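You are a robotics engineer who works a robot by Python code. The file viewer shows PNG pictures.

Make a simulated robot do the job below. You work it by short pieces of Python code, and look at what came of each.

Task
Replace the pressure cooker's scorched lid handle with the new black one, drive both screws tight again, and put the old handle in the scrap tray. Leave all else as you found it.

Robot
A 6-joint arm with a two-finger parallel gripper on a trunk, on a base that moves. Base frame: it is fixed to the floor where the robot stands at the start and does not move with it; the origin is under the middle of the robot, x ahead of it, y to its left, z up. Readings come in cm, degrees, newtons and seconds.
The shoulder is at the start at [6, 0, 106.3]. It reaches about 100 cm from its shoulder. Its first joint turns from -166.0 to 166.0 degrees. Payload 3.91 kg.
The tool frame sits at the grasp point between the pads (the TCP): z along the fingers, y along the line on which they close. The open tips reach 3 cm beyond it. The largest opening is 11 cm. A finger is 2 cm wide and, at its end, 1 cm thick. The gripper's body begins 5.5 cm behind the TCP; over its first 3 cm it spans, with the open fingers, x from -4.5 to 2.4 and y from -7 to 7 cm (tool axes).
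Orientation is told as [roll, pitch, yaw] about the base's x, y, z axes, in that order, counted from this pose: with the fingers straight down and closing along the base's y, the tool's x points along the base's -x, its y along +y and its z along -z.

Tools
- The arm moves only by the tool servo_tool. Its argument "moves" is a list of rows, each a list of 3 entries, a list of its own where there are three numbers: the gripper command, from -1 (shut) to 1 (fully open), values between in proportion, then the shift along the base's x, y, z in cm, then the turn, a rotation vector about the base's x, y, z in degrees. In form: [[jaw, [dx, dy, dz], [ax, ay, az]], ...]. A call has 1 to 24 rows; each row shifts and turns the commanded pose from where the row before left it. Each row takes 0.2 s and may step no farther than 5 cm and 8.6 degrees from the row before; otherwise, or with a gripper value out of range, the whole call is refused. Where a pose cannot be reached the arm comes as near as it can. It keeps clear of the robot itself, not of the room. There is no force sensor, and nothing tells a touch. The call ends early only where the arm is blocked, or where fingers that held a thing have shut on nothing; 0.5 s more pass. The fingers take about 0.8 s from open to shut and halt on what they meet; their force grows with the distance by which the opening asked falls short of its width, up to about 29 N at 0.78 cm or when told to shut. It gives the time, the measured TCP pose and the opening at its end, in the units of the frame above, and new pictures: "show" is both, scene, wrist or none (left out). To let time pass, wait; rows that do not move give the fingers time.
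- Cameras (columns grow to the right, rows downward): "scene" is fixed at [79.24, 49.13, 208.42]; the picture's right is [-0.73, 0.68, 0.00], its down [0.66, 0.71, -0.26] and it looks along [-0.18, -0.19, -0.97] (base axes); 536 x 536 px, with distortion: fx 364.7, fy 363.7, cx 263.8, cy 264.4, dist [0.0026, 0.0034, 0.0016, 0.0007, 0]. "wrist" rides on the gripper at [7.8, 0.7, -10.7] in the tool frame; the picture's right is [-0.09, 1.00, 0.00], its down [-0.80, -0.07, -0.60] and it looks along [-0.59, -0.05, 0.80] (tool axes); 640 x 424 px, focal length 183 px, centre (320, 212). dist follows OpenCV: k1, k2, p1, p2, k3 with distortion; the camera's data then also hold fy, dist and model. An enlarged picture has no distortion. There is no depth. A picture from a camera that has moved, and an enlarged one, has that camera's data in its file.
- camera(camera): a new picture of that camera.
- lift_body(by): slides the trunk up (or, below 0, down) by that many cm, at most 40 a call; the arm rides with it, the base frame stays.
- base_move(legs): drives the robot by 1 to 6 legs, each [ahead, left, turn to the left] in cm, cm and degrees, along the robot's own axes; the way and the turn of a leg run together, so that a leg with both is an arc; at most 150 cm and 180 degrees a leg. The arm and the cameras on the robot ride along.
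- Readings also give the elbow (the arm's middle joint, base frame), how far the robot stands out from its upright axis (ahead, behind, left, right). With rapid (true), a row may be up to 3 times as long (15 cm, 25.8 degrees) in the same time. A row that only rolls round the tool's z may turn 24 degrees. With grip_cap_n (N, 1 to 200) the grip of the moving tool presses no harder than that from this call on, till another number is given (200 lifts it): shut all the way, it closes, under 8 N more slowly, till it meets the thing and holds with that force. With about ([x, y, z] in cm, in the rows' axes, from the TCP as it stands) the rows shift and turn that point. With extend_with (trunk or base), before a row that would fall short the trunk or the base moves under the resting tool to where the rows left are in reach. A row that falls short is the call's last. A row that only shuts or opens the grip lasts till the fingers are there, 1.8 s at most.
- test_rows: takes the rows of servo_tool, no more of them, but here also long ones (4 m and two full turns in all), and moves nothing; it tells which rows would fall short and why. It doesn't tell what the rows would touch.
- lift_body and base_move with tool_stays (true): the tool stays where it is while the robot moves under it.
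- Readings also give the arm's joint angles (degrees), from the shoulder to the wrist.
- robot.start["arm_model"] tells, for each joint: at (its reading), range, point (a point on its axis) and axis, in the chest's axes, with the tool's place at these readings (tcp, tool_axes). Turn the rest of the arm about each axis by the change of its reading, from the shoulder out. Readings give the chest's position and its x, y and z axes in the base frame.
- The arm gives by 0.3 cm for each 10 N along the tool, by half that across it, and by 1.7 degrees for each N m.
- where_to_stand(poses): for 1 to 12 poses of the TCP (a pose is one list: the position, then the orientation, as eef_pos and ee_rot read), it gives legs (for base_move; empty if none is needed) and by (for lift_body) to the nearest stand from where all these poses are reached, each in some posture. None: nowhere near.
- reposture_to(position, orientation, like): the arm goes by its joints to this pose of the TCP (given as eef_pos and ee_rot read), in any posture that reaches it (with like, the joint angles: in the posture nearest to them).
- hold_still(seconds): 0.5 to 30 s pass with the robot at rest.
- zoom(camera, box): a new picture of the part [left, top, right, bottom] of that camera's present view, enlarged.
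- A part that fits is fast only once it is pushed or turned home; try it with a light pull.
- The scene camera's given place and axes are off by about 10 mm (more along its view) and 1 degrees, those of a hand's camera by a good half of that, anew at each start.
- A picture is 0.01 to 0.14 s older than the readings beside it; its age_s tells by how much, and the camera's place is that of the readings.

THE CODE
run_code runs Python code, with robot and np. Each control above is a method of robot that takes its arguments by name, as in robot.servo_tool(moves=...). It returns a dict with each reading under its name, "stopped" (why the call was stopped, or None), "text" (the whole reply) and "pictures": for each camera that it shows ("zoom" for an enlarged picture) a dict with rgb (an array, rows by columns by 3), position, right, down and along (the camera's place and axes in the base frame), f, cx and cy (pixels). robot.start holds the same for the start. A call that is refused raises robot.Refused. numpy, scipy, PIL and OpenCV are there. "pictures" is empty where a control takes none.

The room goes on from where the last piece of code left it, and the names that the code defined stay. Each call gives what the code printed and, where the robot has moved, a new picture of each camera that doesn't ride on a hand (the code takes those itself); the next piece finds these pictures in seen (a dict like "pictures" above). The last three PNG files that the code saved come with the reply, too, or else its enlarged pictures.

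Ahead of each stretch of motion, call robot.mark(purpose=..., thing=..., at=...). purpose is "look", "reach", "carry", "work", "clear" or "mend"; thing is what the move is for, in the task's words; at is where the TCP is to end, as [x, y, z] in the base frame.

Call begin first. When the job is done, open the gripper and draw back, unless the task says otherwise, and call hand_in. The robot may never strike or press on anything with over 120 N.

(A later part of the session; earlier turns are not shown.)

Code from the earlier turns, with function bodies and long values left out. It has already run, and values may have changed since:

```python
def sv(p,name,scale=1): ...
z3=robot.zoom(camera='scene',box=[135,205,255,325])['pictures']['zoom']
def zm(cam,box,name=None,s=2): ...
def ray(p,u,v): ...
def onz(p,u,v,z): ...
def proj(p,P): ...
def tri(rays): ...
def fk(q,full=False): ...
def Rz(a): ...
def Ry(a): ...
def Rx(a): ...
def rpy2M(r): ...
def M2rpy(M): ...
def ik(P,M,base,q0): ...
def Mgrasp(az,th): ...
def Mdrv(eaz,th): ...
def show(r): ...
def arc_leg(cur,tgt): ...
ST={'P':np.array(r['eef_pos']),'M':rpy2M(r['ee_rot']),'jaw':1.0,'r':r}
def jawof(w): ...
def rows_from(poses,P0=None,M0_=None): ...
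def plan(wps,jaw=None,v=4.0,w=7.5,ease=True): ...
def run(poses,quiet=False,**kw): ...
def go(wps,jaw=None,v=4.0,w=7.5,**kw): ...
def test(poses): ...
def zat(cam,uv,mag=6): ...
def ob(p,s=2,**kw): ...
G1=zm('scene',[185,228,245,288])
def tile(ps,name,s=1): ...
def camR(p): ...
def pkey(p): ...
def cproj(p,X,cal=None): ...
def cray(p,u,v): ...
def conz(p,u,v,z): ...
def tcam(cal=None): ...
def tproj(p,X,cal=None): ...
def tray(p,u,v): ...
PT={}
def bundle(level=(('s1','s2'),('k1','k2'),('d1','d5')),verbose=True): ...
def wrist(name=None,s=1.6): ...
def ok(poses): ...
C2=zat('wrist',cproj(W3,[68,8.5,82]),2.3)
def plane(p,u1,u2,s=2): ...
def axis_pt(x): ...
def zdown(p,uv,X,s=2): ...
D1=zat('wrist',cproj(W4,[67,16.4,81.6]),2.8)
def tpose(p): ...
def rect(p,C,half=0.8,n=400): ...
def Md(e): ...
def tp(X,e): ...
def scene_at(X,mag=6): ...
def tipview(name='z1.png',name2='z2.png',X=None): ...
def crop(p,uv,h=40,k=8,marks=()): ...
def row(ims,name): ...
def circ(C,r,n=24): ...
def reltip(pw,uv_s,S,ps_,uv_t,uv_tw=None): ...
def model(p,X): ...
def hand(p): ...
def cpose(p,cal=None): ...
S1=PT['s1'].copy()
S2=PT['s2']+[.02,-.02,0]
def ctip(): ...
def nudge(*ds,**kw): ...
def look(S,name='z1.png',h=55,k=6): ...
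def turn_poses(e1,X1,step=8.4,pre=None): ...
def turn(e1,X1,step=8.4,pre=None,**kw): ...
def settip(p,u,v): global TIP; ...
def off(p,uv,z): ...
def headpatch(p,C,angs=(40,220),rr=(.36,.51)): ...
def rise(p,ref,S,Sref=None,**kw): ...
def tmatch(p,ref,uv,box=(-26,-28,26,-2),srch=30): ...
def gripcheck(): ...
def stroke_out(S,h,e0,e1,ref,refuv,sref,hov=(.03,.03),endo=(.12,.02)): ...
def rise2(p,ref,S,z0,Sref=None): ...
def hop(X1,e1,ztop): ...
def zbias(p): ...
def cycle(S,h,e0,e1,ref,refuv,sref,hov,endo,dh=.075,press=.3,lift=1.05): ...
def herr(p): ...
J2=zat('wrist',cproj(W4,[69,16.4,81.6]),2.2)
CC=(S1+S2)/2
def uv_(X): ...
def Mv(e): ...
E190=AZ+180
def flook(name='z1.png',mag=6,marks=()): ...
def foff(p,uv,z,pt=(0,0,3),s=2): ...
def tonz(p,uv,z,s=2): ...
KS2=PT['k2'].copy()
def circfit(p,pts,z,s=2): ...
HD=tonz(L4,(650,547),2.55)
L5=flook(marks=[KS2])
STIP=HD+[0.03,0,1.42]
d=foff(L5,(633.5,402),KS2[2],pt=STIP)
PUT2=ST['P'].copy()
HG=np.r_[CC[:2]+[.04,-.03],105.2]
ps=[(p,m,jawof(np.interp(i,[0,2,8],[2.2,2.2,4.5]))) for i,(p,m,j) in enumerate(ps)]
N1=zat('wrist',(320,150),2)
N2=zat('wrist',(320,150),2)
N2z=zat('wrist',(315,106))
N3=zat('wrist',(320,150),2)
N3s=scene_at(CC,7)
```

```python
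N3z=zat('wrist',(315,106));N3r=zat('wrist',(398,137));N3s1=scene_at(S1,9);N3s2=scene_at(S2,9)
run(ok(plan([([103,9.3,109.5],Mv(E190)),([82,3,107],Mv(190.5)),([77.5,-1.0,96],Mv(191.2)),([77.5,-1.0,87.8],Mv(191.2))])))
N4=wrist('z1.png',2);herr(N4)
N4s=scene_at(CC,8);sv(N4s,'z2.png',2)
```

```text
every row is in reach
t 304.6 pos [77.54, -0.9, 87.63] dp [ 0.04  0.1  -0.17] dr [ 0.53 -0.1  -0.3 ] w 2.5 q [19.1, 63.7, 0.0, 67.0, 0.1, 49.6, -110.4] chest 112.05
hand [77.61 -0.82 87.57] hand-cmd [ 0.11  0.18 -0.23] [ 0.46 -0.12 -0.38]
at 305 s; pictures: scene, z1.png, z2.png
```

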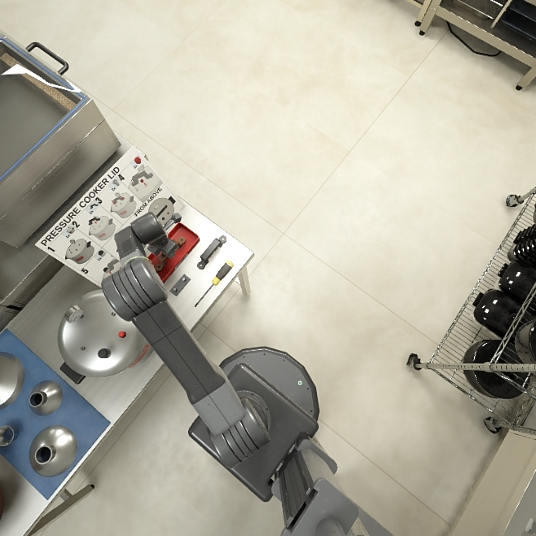

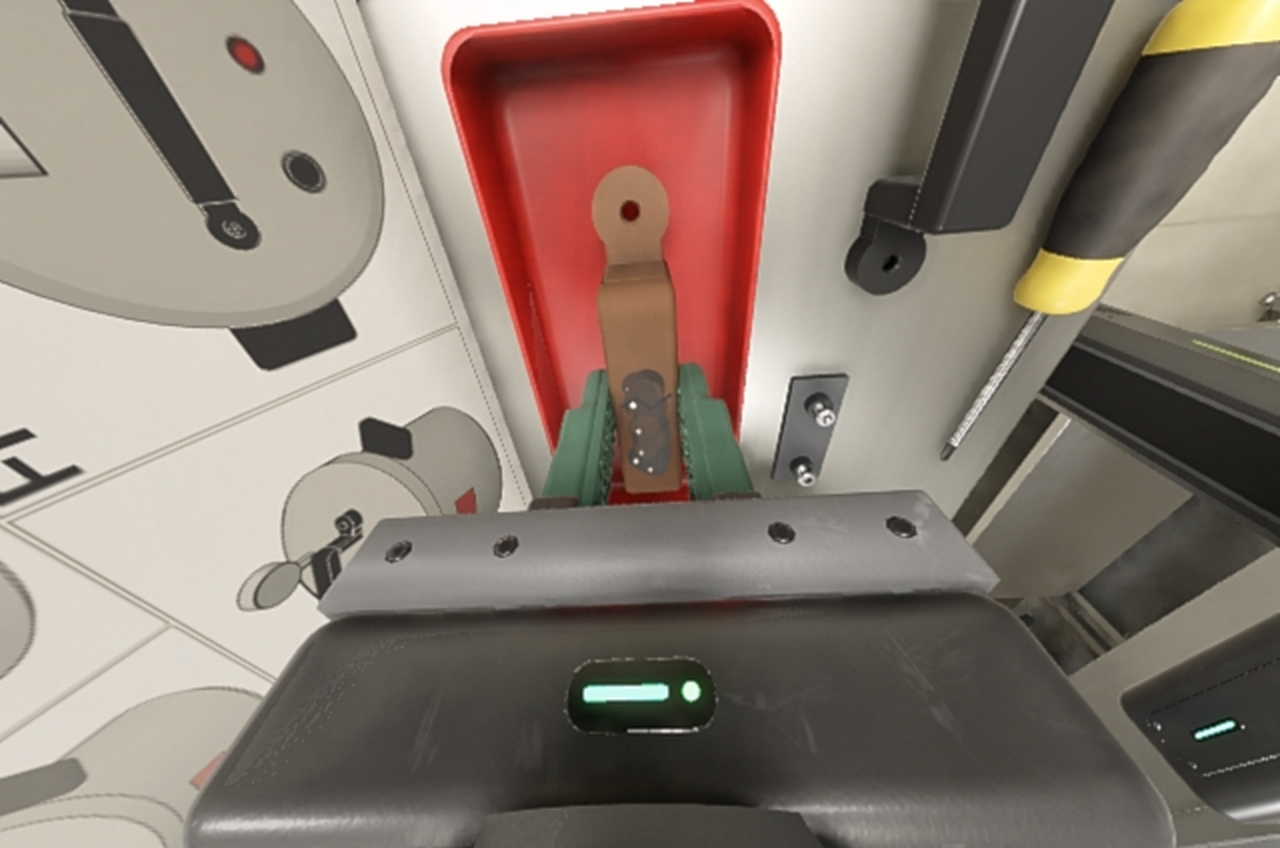

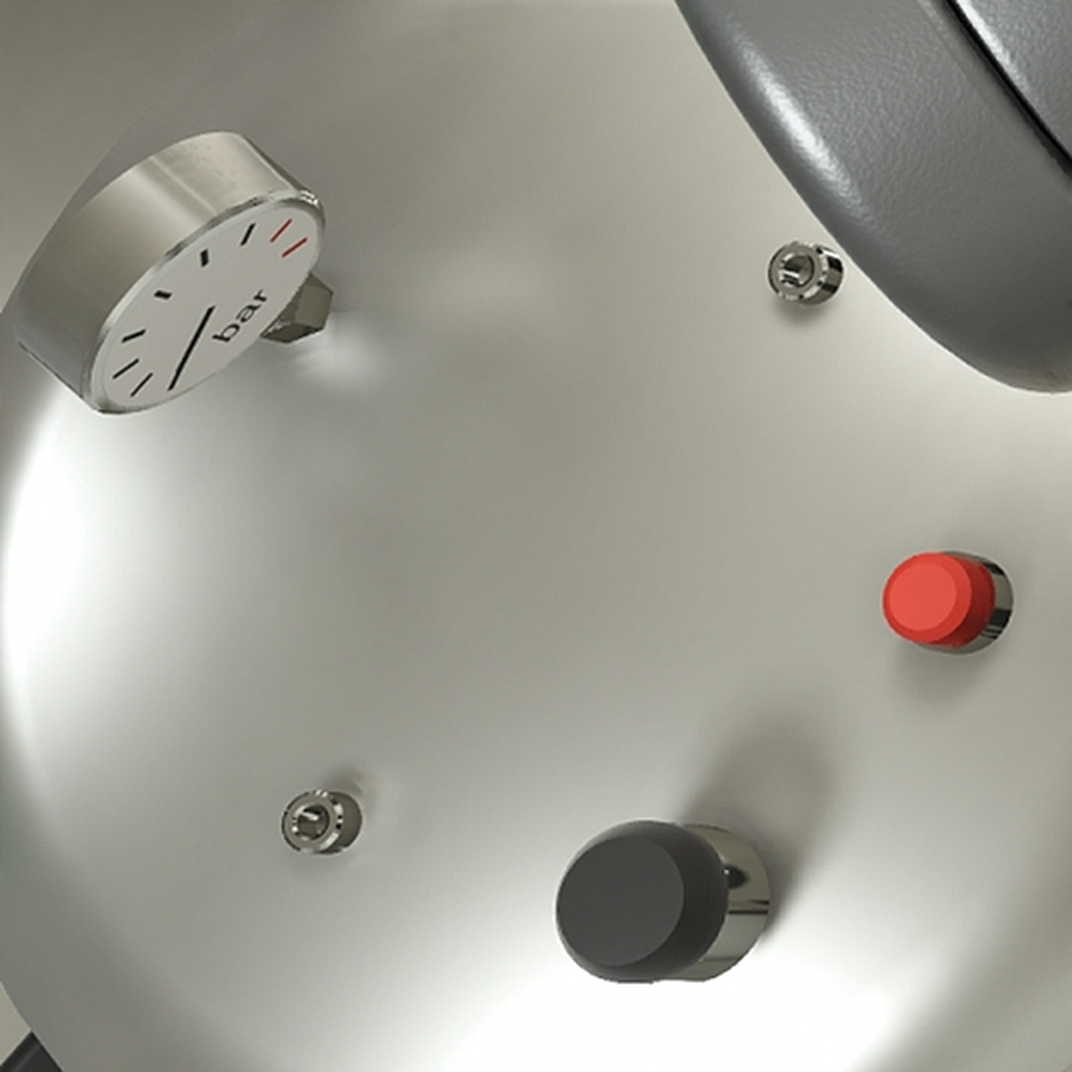

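```python
nudge([0,0,-.65],[0,0,-.35],[0,0,-.15])
herr(wrist())
robot.mark(purpose='clear',thing='old handle',at=[77.5,-1,91])
run([(ST['P'],ST['M'],jawof(4.5))])
N5=wrist('z1.png',1.5)
NH1=conz(G1,674/2,190/2,81.27);NH2=conz(G1,282/2,663/2,81.27);NC=(NH1+NH2)/2;NAZ=np.degrees(np.arctan2(*(NH2-NH1)[[1,0]]));print(NH1,NH2,np.linalg.norm(NH2-NH1),NAZ)
print('posts az by scene',np.degrees(np.arctan2(*(conz(N4s,312/2,822/2,99.65)-conz(N4s,798/2,271/2,99.65))[[1,0]])))
NG=np.r_[NC[:2]+[0,-.08],86.37]
robot.mark(purpose='reach',thing='new black handle',at=[float(x) for x in NG])
run(ok(plan([(ST['P']+[0,0,4],ST['M']),([72,3.7,92],Mv(190.5)),(NG+[0,0,4],Mv(NAZ+180.25)),(NG+[0,0,.7],Mv(NAZ+180.25))])))
O1=zat('wrist',(320,150),2);sv(O1,'z2.png',2);herr(O1)
O1z=zat('wrist',(315,106));sv(O1z,'z3.png',2)
```

```text
t 305.5 pos [77.65, -0.91, 86.48] dp [ 0.15  0.09 -0.17] dr [ 0.53 -0.1  -0.3 ] w 2.5 q [19.2, 64.9, 0.0, 66.9, 0.1, 48.6, -110.5] chest 112.05
hand [77.57 -0.79 86.5 ] hand-cmd [ 0.07  0.21 -0.15] [ 0.5  -0.12 -0.37]
t 306.0 pos [77.66, -0.94, 86.49] dp [ 0.16  0.06 -0.16] dr [ 0.65 -0.18 -0.3 ] w 4.54 q [19.2, 65.0, 0.0, 66.7, 0.1, 48.8, -110.5] chest 112.05
[60.07  7.08 81.27] [72.43  9.37 81.27] 12.570395064293022 10.49969264977441
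posts az by scene 9.782927812236155
every row is in reach
t 307.9 pos [66.06, 8.05, 87.97] dp [-0.19 -0.1   0.9 ] dr [-0.57 -0.21 -0.35] w 4.54 q [32.5, 60.2, 0.0, 75.7, 0.4, 43.6, -123.6] chest 112.11
hand [66.04  8.13 87.97] hand-cmd [-0.21 -0.01  0.9 ] [-0.57 -0.05 -0.42]
at 308 s; pictures: scene, z1.png, z2.png, z3.png
```

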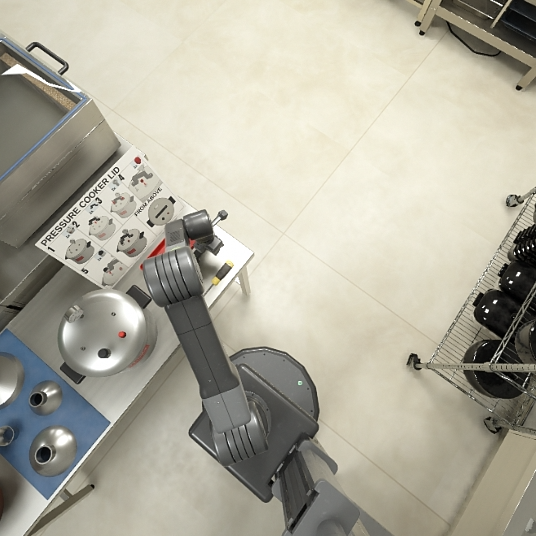

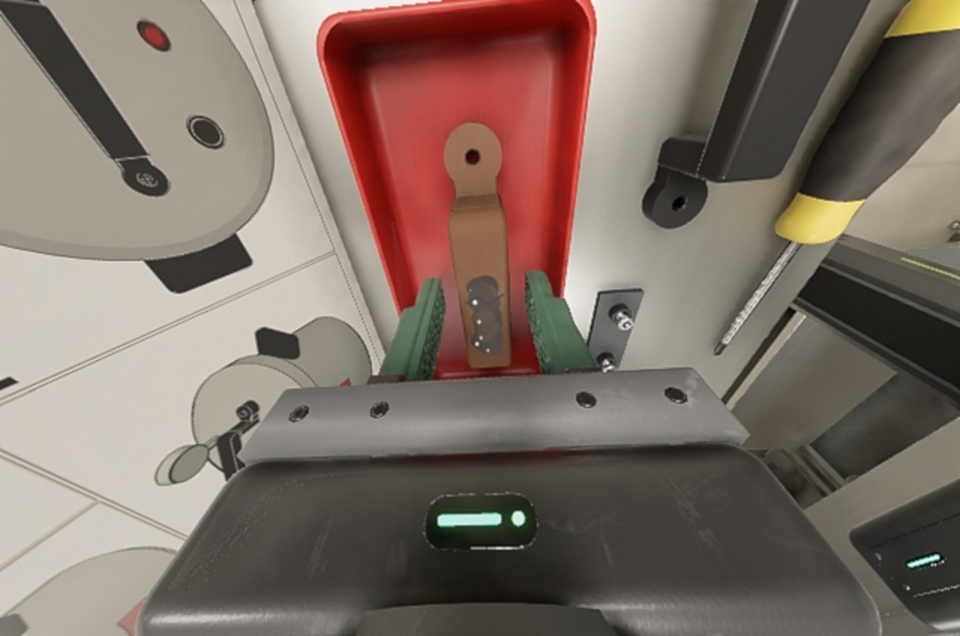

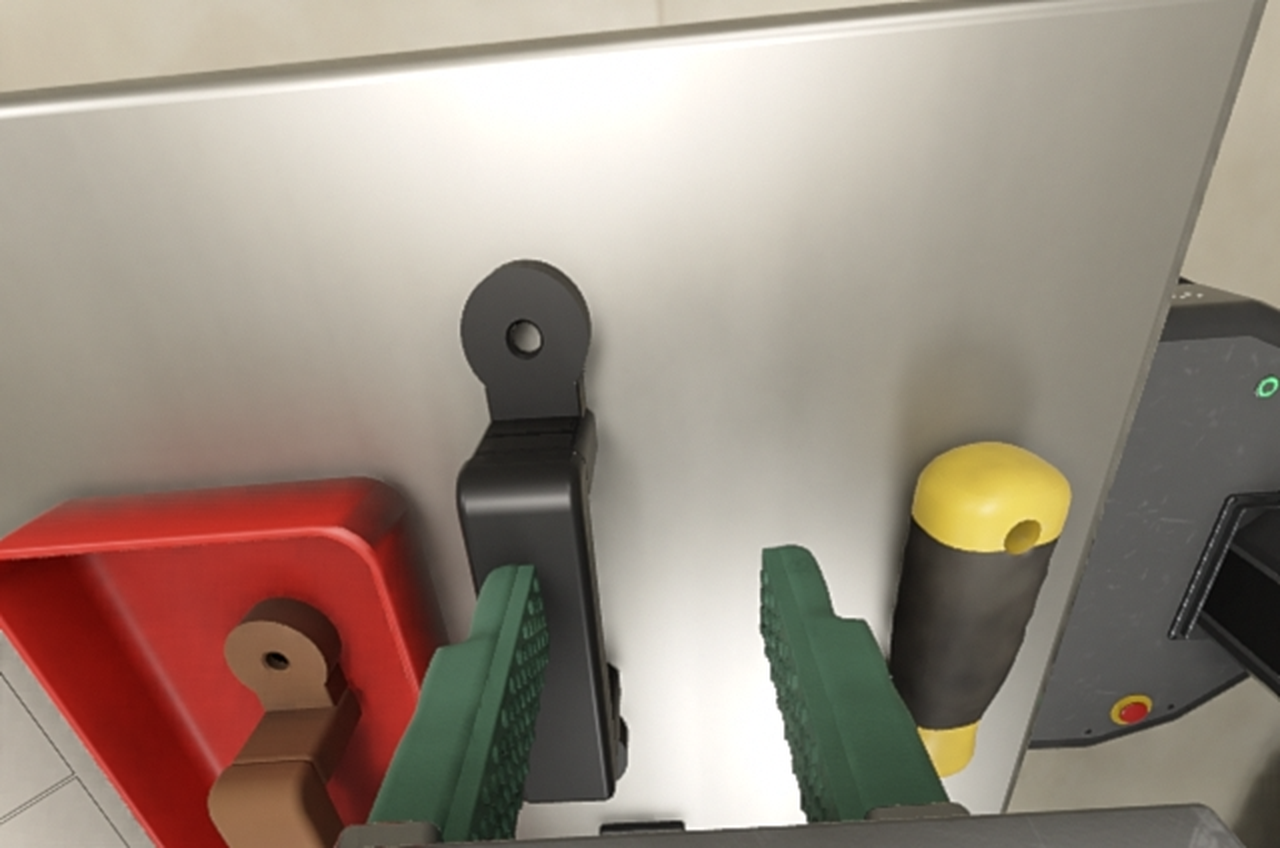

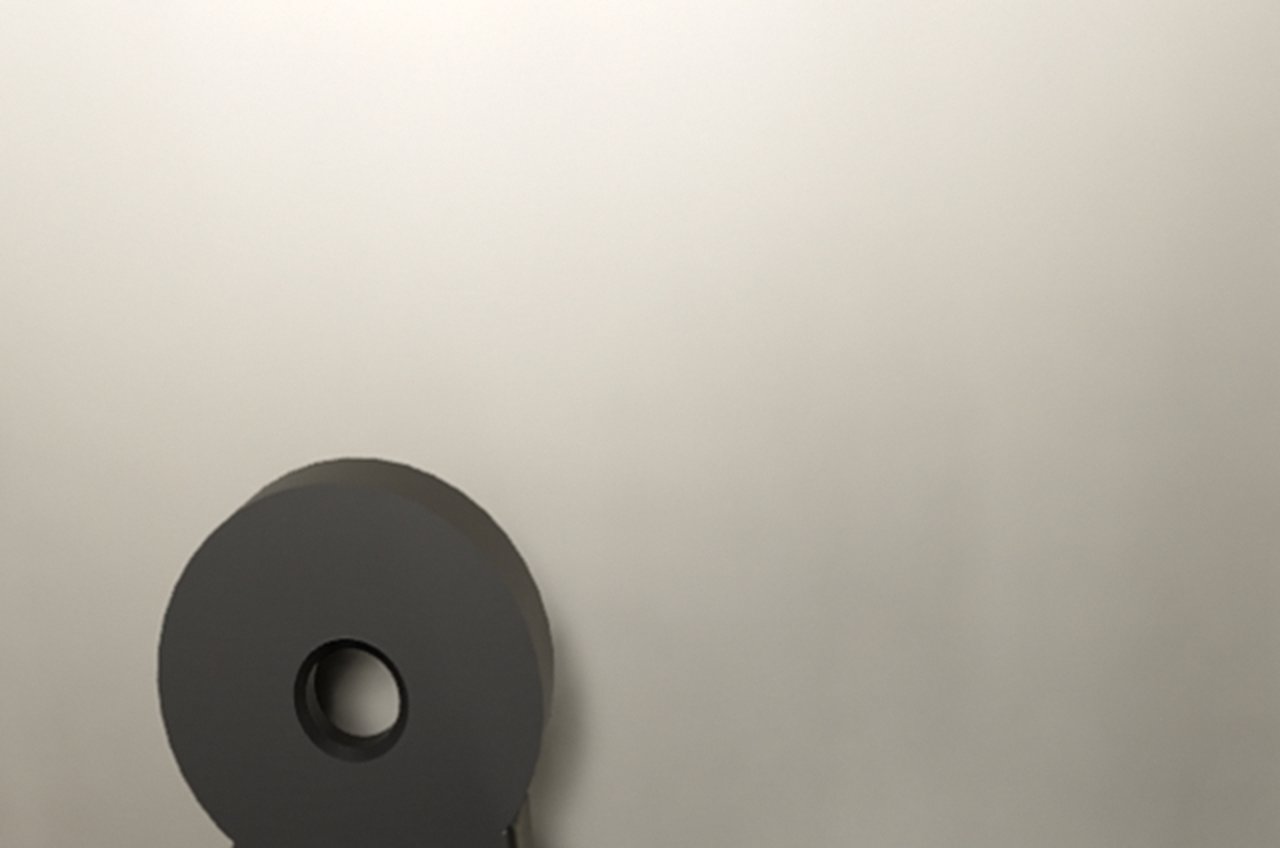

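```python
print('start',NH2)
print('at first driver grasp',conz(D1,1117/2,185/2,81.27))
print('driver put down',conz(J2,1001/2,313/2,81.27))
print('over tray',conz(N4,891/2,263/2,81.27),conz(N5,681/1.5,203/1.5,81.27))
h1=conz(O1z,351/2,700/2,81.27);print('now h1',h1,'was',NH1)
e1=conz(O1,575/2,500/2,84.9);e2=conz(O1,611/2,795/2,84.9);print(e1,e2,np.degrees(np.arctan2(*(e2-e1)[[1,0]])))
print('old handle hole',conz(O1,275/2,659/2,81.5),conz(N5,473/1.5,156/1.5,81.5))
print('tray corner',conz(O1,362/2,541/2,83.4),conz(z3,568/2,282/2,83.4))
print('hang',conz(O1,1021/2,536/2,83.1),PT['hang'])
s_=scene_at(NC,5);sv(s_,'z1.png',2)
O1b=zat('wrist',(305,205),4);sv(O1b,'z2.png',2)
print(ST['r']['text'])
```

```text
start [72.43  9.37 81.27]
at first driver grasp [72.37  9.59 81.27]
driver put down [72.44  9.54 81.27]
over tray [72.38  9.24 81.27] [72.4   9.38 81.27]
now h1 [62.03  4.89 81.27] was [60.07  7.08 81.27]
[64.04  6.39 84.9 ] [72.09  7.68 84.9 ] 9.076575046548957
old handle hole [71.18 -2.13 81.5 ] [71.34 -2.02 81.5 ]
tray corner [66.16  1.55 83.4 ] [66.26  1.33 83.4 ]
hang [64.66 16.35 83.1 ] [64.74 16.35 83.12]
time_s: 307.9
eef_pos: [66.06, 8.05, 87.97]
ee_rot: [-0.6, -0.1, 10.4]
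gripper_width: 4.54
joint angles: [32.5, 60.2, 0.0, 75.7, 0.4, 43.6, -123.6]
elbow: [80.35, 25.59, 137.79]
joints allow a turn about the tool's z of: [290.0, -50.0]
trunk travel left (down, up): [-53.6, 0.4]
robot x, y, heading: [93.16, 63.23, -80.4]
stands out: [59.4, 28.0, 28.0, 46.0]
chest position: [93.01, 63.51, 112.11]
chest axes: [[0.1654, -0.9862, 0.0004], [0.9862, 0.1654, 0.0003], [-0.0003, 0.0003, 1.0]]
at 308 s; pictures: z1.png, z2.png
```

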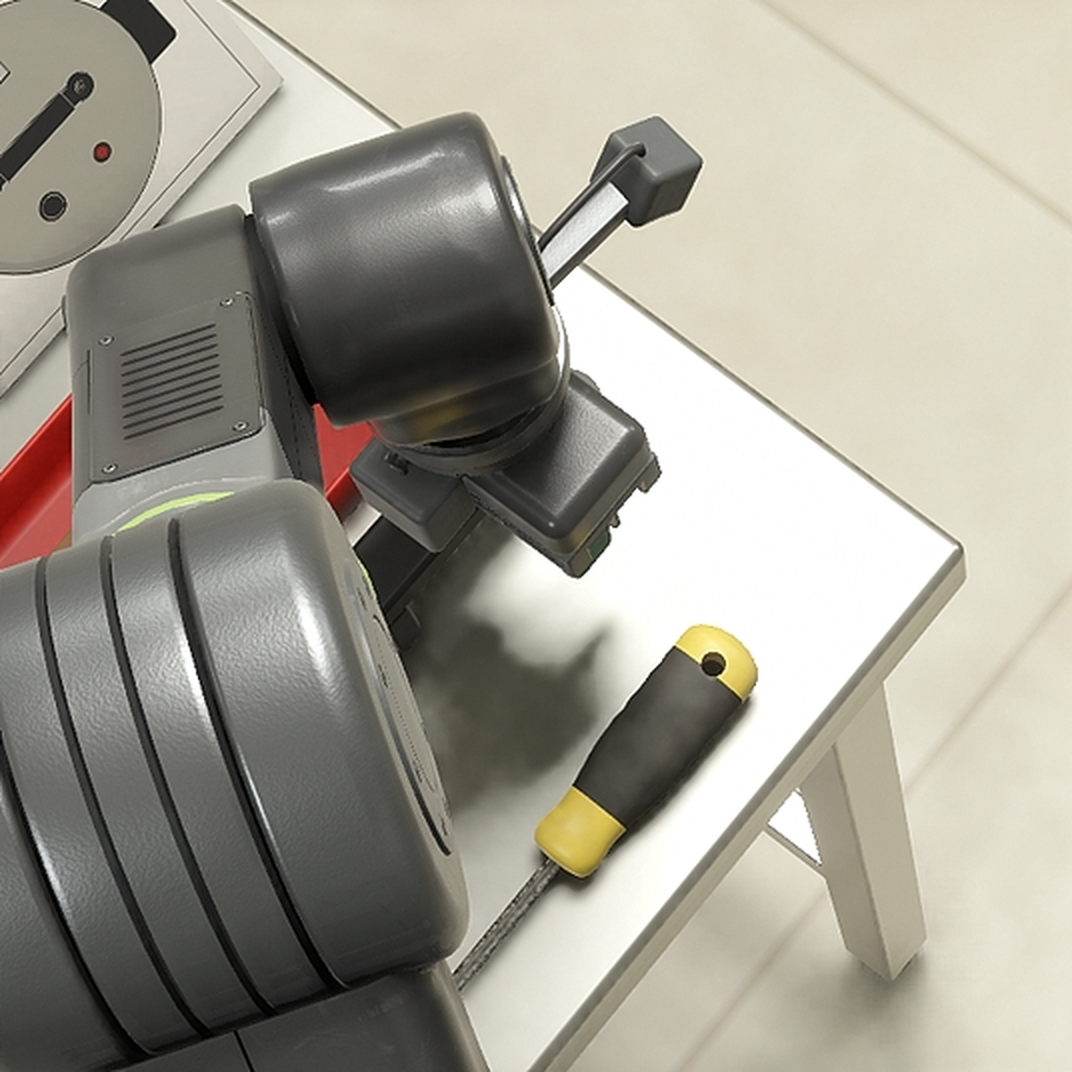

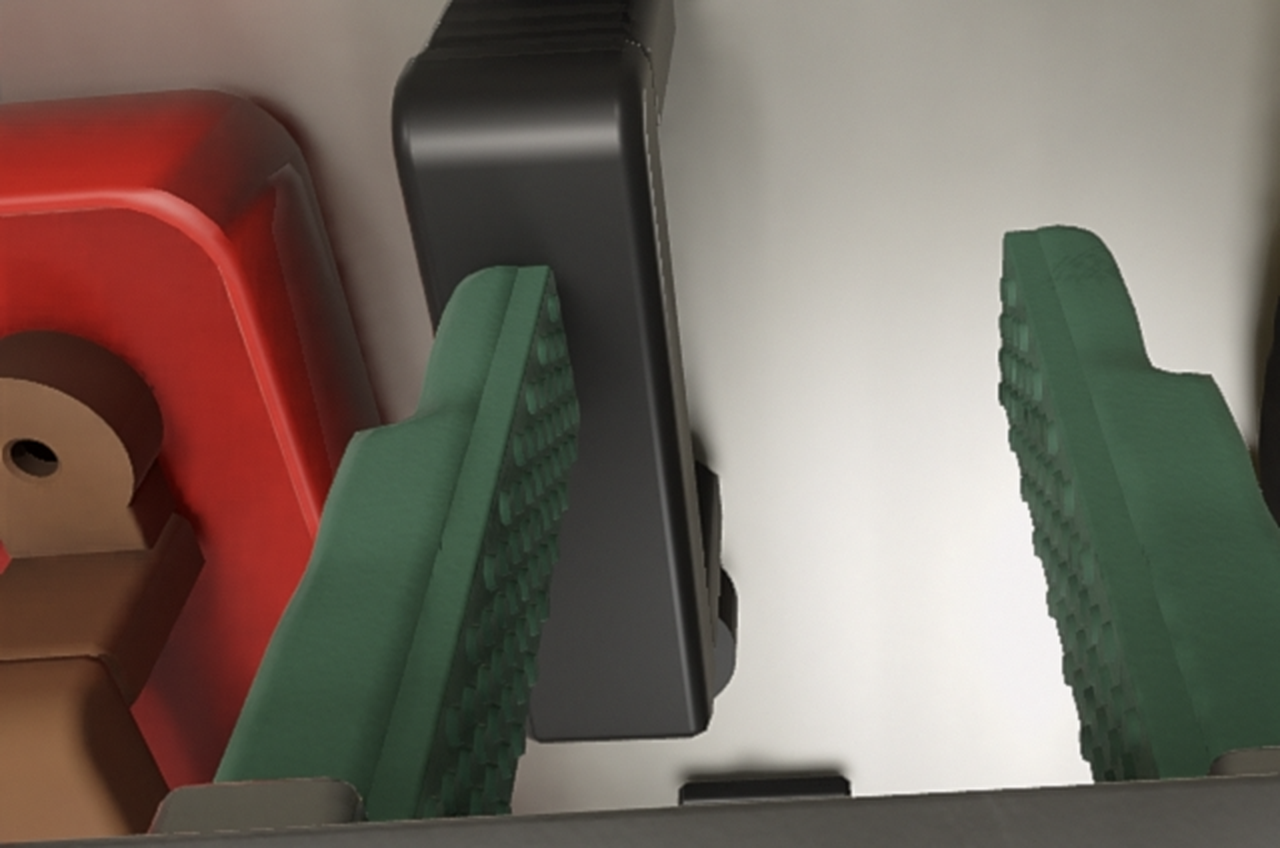

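```python
NAZ=9.2;NC=h1+6.29*np.array([np.cos(np.radians(NAZ)),np.sin(np.radians(NAZ)),0]);NG=np.r_[NC[:2]+[0.05,-.1],86.37]
robot.mark(purpose='mend',thing='new black handle',at=[float(x) for x in NG])
P_=ST['P'].copy();M_=Mv(NAZ+180.3);j=jawof(3.9)
run([(P_+[0,0,.8],ST['M'],ST['jaw']),(P_+[0,0,2.0],ST['M'],ST['jaw']),(P_+[0.1,-.1,2.6],ST['M'],j),(np.r_[(P_[:2]+NG[:2])/2,89.7],M_,j),(np.r_[NG[:2],89.4],M_,j)])
O2=zat('wrist',(320,150),2);sv(O2,'z1.png',2);herr(O2)
O2z=zat('wrist',(315,106));sv(O2z,'z2.png',2)
```

```text
t 309.4 pos [68.47, 5.86, 89.13] dp [ 0.18  0.06 -0.27] dr [ 0.36 -0.35 -0.2 ] w 3.93 q [29.4, 59.6, 0.0, 73.8, 0.1, 47.0, -119.3] chest 112.05
hand [68.48  5.97 89.21] hand-cmd [ 0.19  0.17 -0.19] [ 0.34 -0.24 -0.1 ]
at 309 s; pictures: scene, z1.png, z2.png
```

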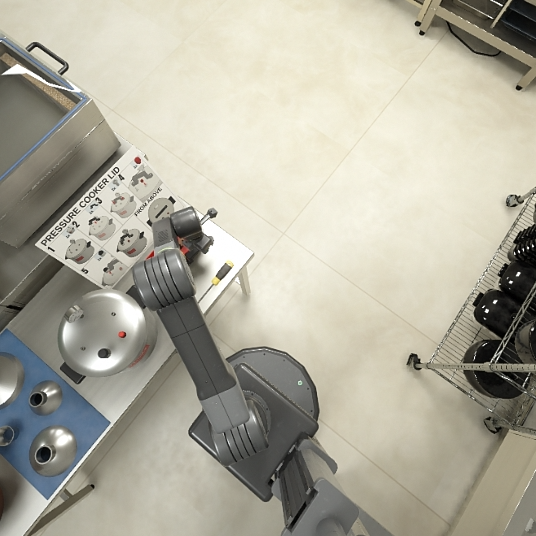

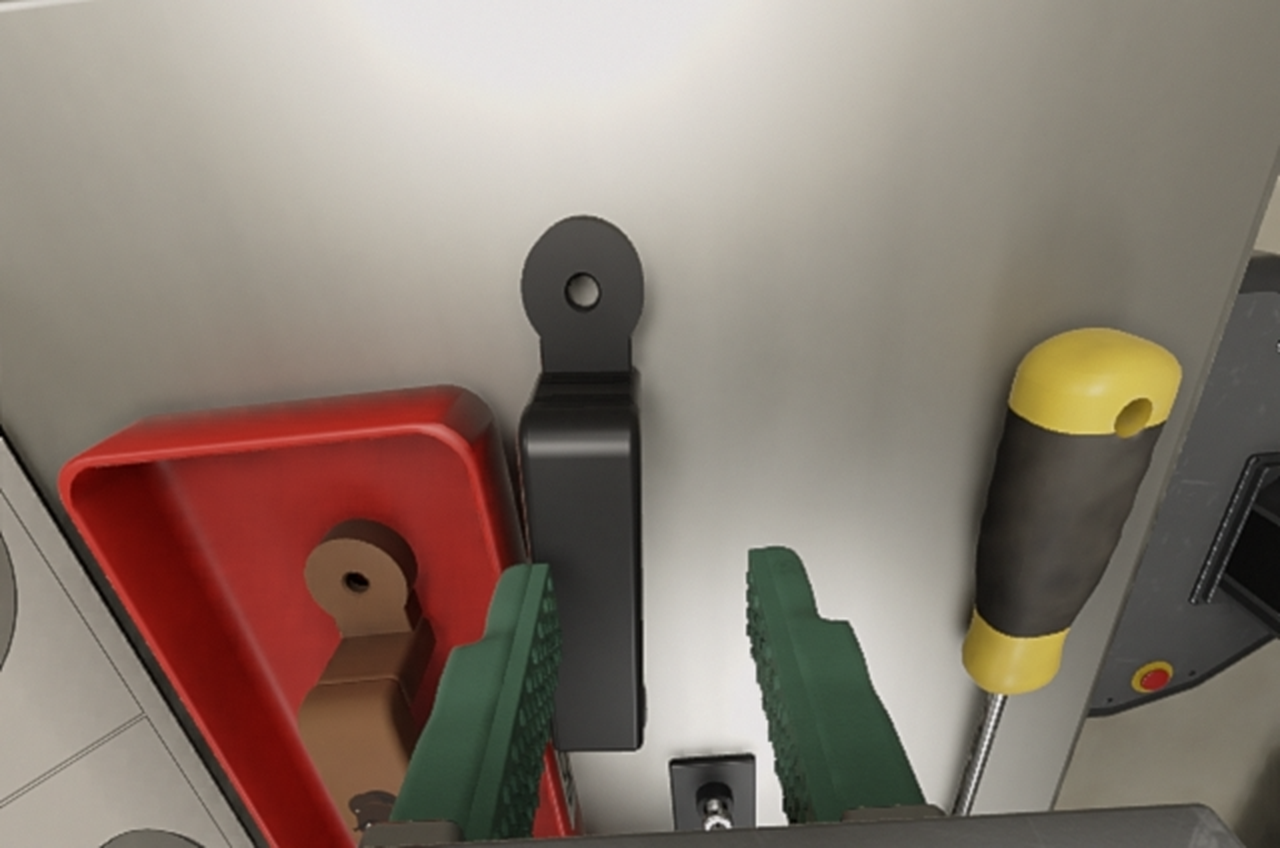

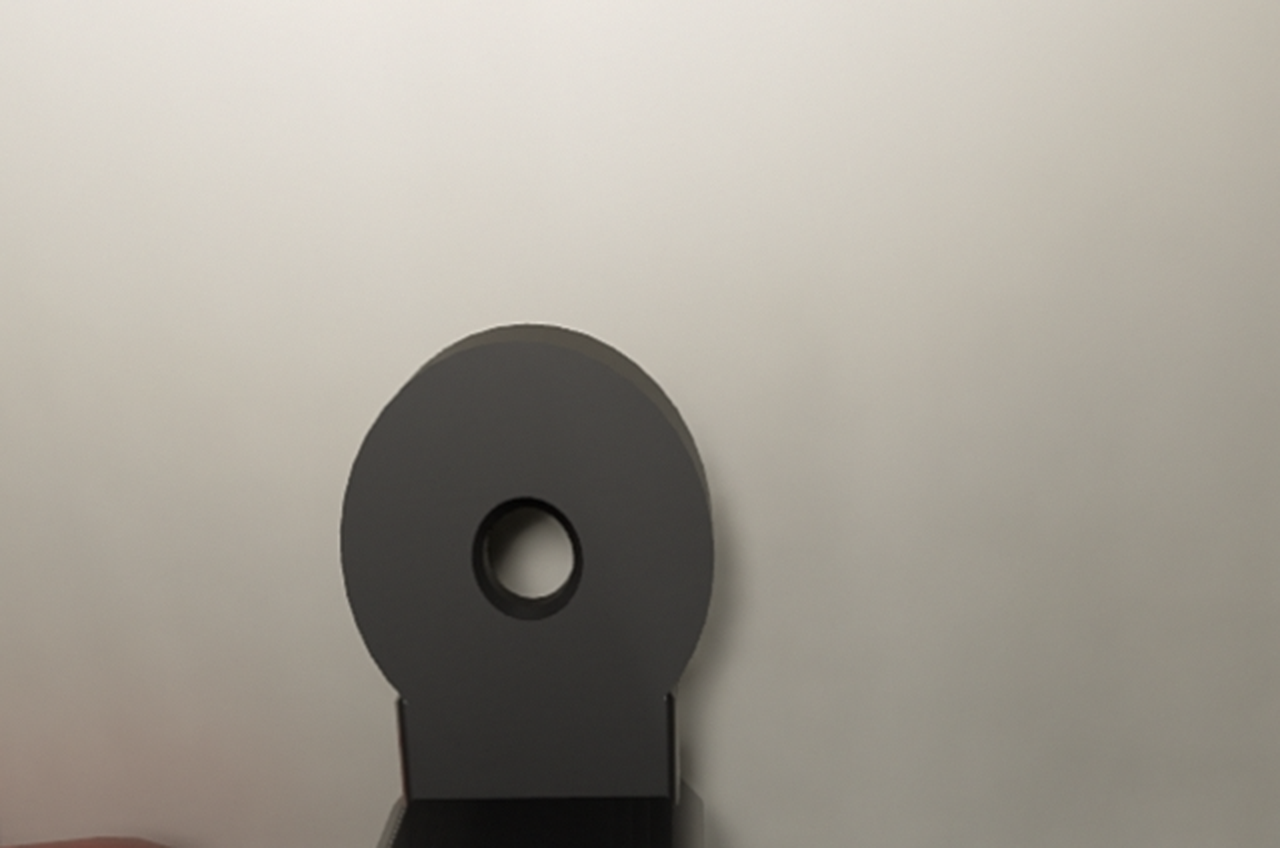

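```python
h1b=conz(O2z,527.5/2,559/2,81.27);print('h1',h1b,'before',h1)
O2b=zat('wrist',(305,195),3.6);sv(O2b,'z1.png',2)
e2=conz(O2,597/2,750/2,84.9);print(e2,np.degrees(np.arctan2(*(e2-h1b)[[1,0]])))
print('old handle hole',conz(O2,356/2,580/2,81.5),'tray corner',conz(O2,452/2,436/2,83.4),'hang',conz(O2,1133/2,417/2,83.1),'screw1',conz(O2,718/2,822/2,82.0))
import time
time.sleep(1.5)
O2c=zat('wrist',(315,106));print(tmatch(O2c,O2z,(264,280),box=(-40,-40,40,40)))
s_=scene_at(NC,5);sv(s_,'z2.png',2)
```

```text
h1 [63.63  4.07 81.27] before [62.03  4.89 81.27]
[74.14  5.03 84.9 ] 5.17990856129085
old handle hole [71.35 -2.02 81.5 ] tray corner [66.36  1.4  83.4 ] hang [64.84 16.48 83.1 ] screw1 [79.92  9.42 82.  ]
(array([264., 280.]), 0.999436616897583)
at 309 s; pictures: z1.png, z2.png
```

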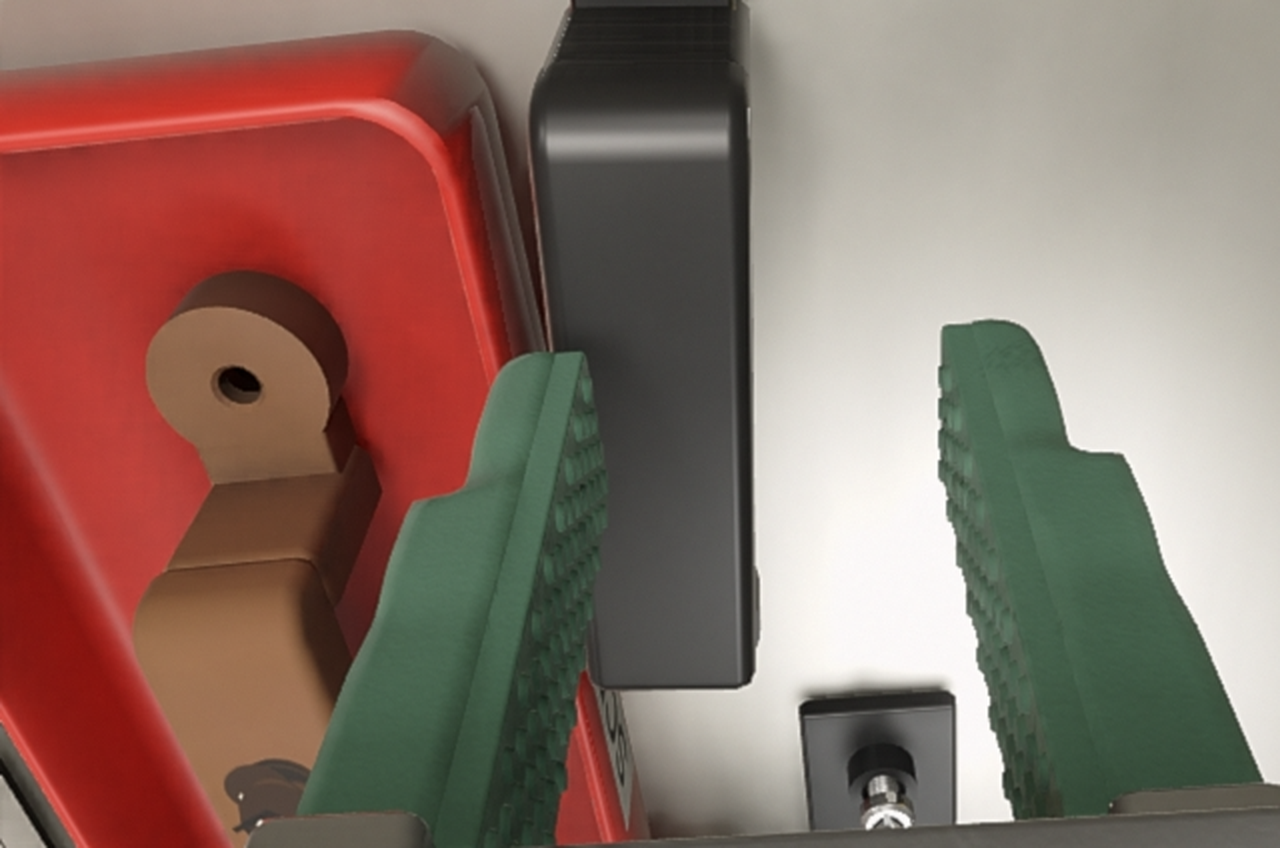

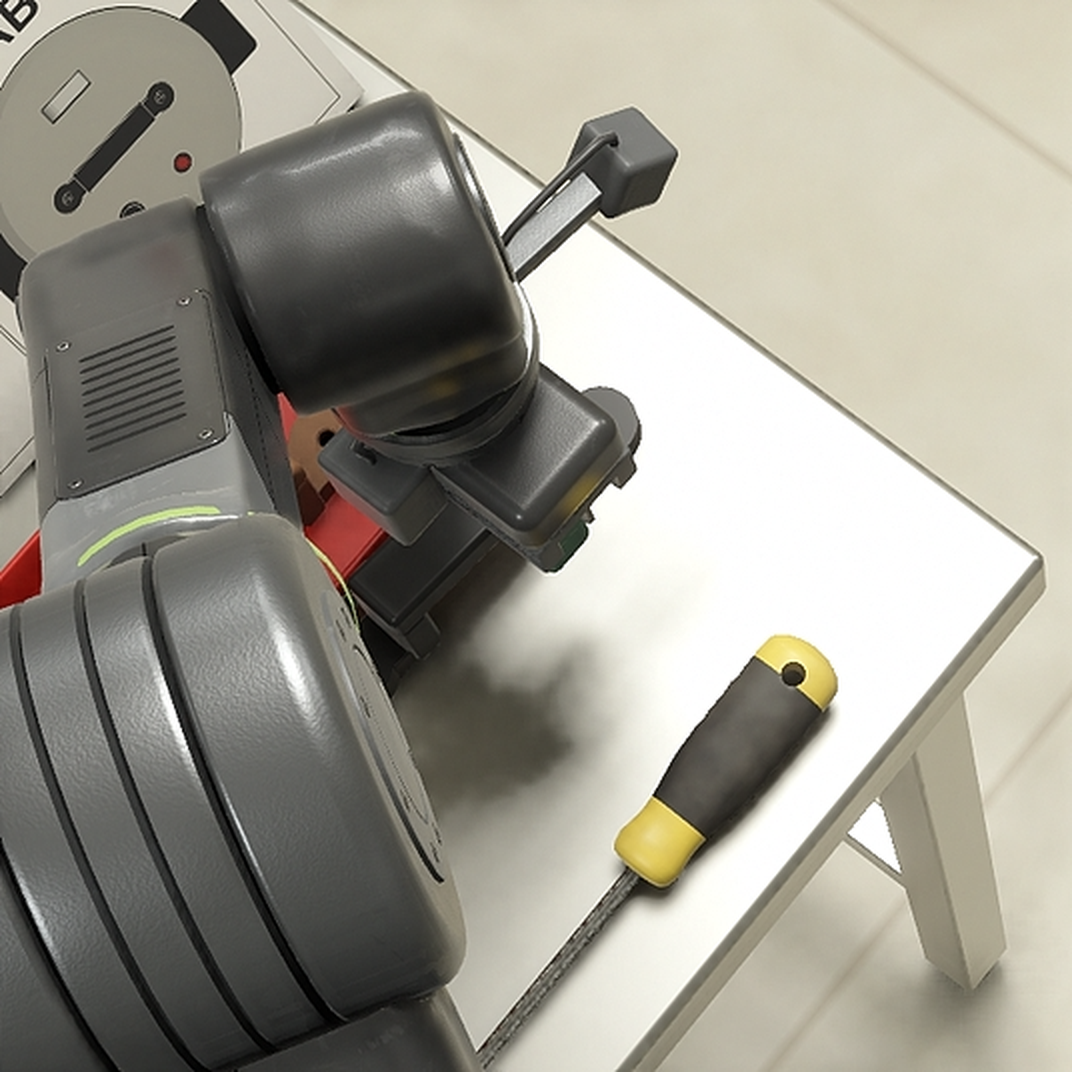

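```python
pls=[plane(O2b,(0,141),(340,109)),plane(C2,(990,480),(1270,461)),plane(z3,(425,167),(550,261)),plane(O1b,(0,205),(110,198))]
for y in (-1,-4):
    A=np.array([[n[0],n[2]] for o,n in pls]);bb=np.array([n@o-n[1]*y for o,n in pls]);s=np.linalg.lstsq(A,bb,rcond=None)[0];print(y,s,A@s-bb)
for uv in ((447,200),(492,365),(600,730)): print('rim',conz(O2b,uv[0]/2,uv[1]/2,83.35))
ea=conz(O2b,731/2,170/2,85.0);eb=conz(O2b,741/2,670/2,85.0);print(ea,eb,np.degrees(np.arctan2(*(eb-ea)[[1,0]])))
ec=conz(O2b,533/2,150/2,84.75);ed=conz(O2b,590/2,665/2,84.75);print(ec,ed,np.degrees(np.arctan2(*(ed-ec)[[1,0]])))
def footz(p,uL,uR,ref=(N2z,(410,410),(875,410))):
    wr=np.linalg.norm(conz(ref[0],ref[1][0]/2,ref[1][1]/2,100.12)-conz(ref[0],ref[2][0]/2,ref[2][1]/2,100.12))
    o,_=cpose(p);w=np.linalg.norm(conz(p,uL[0]/2,uL[1]/2,o[2]-10)-conz(p,uR[0]/2,uR[1]/2,o[2]-10));return wr,o[2]-10*wr/w
print(footz(O2z,(340,540),(710,550)))
```

```text
-1 [66.44 83.37] [-0.1   0.05  0.01  0.13]
-4 [66.97 83.37] [-0.09  0.06  0.01  0.14]
rim [67.35  1.78 83.35]
rim [69.71  2.27 83.35]
rim [76.68  3.86 83.35]
[66.05  5.36 85.  ] [73.63  6.05 85.  ] 5.235880657390847
[66.09  3.09 84.75] [73.94  3.8  84.75] 5.205053138042094
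(np.float64(2.7873934346767357), np.float64(80.96470084013862))
at 309 s; pictures: none, as the robot has not moved
```

```python
NAZ=5.22;NC=h1b+6.29*np.array([np.cos(np.radians(NAZ)),np.sin(np.radians(NAZ)),0])
dxy=NC-hand(O2)[0];dxy[2]=-.5
robot.mark(purpose='mend',thing='new black handle',at=[float(NC[0]),float(NC[1]),86.65])
go([(ST['P']+dxy,Mv(NAZ+180.15))],v=1.0,w=2.5)
O3=zat('wrist',(320,150),2);sv(O3,'z1.png',2);herr(O3)
O3z=zat('wrist',(315,106));sv(O3z,'z2.png',2)
```

```text
t 310.4 pos [69.71, 4.7, 88.73] dp [ 0.01  0.23 -0.17] dr [ 0.21 -0.08 -0.17] w 3.93 q [27.9, 60.4, 0.0, 72.7, 0.0, 46.9, -113.5] chest 112.05
hand [69.68  4.76 88.76] hand-cmd [-0.02  0.29 -0.14] [ 0.21 -0.07 -0.22]
at 310 s; pictures: scene, z1.png, z2.png
```

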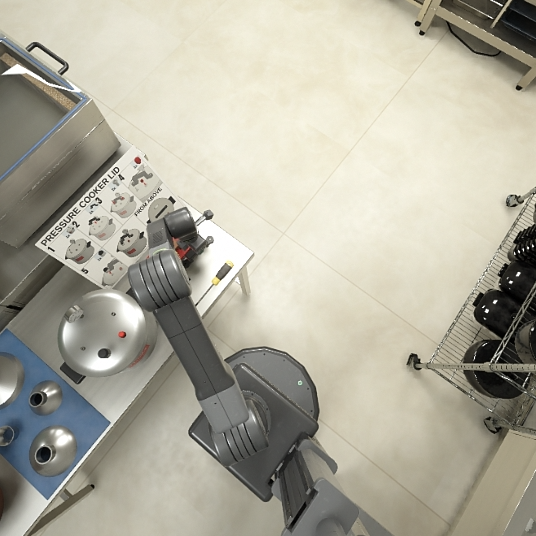

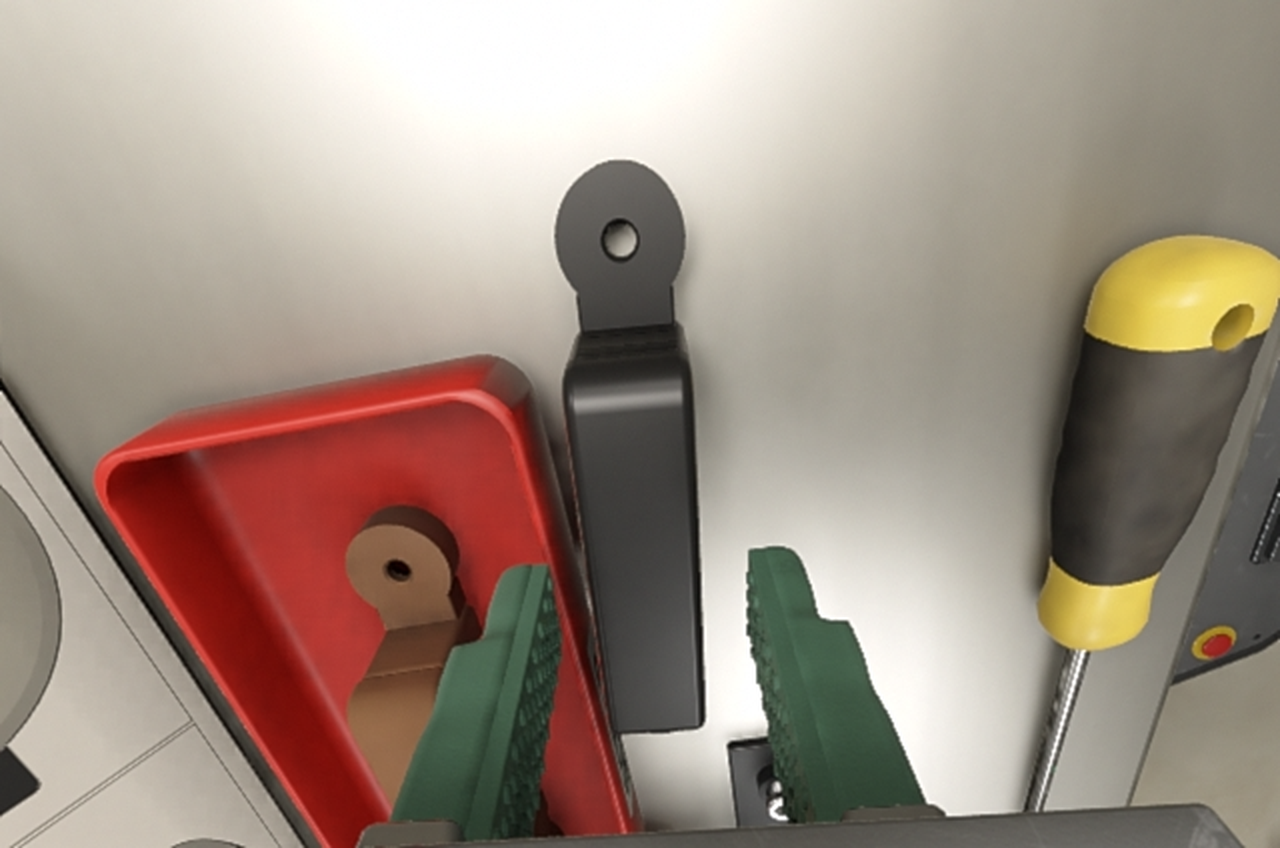

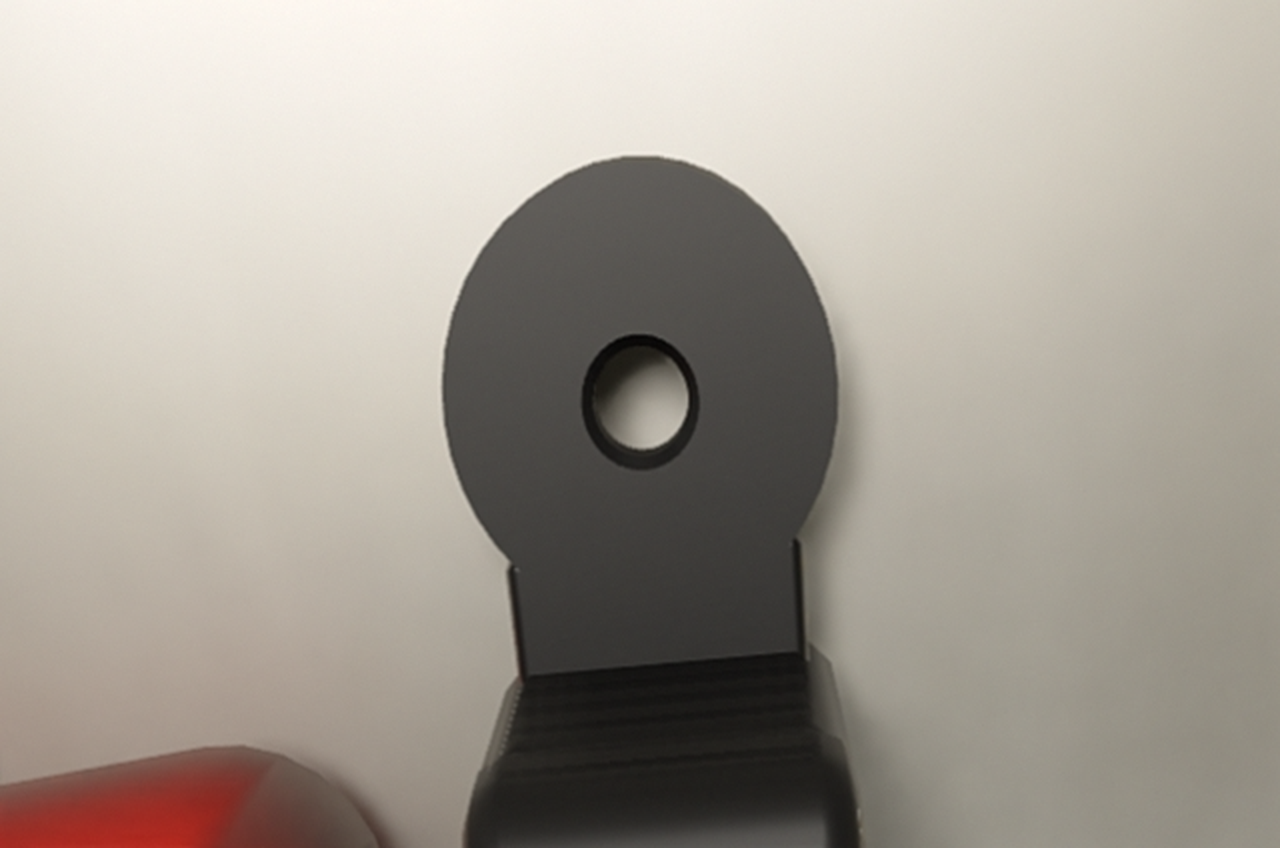

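```python
robot.mark(purpose='reach',thing='new black handle',at=[float(NC[0]),float(NC[1]),86.65])
nudge([0,0,-.9],[0,0,-.85],[0,0,-.33])
run([(ST['P'],ST['M'],-1.0)])
O4=zat('wrist',(320,150),2);sv(O4,'z1.png',2);herr(O4);O4z=zat('wrist',(315,106))
assert 2.3<ST['r']['gripper_width']<2.7
robot.mark(purpose='carry',thing='new black handle to the lid',at=[float(CC[0]),float(CC[1]),105.5])
nudge([0,.12,.3],[-.05,.35,1.0],[-.05,.3,2.2],[0,.1,1.5])
O5=zat('wrist',(320,150),2);sv(O5,'z2.png',2);herr(O5)
O5z=zat('wrist',(315,106));sv(O5z,'z3.png',2)
```

```text
t 311.5 pos [69.7, 4.58, 86.7] dp [-0.    0.11 -0.12] dr [ 0.21 -0.08 -0.07] w 3.93 q [27.8, 62.6, 0.0, 72.4, 0.0, 45.1, -113.5] chest 112.05
t 312.2 pos [69.57, 4.64, 86.61] dp [-0.13  0.17 -0.21] dr [ 0.31 -0.07 -0.07] w 2.51 q [27.9, 62.7, 0.0, 72.3, 0.0, 45.2, -113.6] chest 112.05
hand [69.63  4.67 86.61] hand-cmd [-0.07  0.2  -0.21] [ 0.25 -0.08 -0.13]
t 313.4 pos [69.66, 5.42, 91.73] dp [ 0.06  0.08 -0.09] dr [ 0.21 -0.08 -0.07] w 2.51 q [28.2, 56.8, 0.0, 74.3, 0.0, 49.1, -113.9] chest 112.05
hand [69.6   5.54 91.73] hand-cmd [-0.    0.19 -0.09] [ 0.26 -0.1  -0.09]
at 313 s; pictures: scene, z1.png, z2.png, z3.png
```

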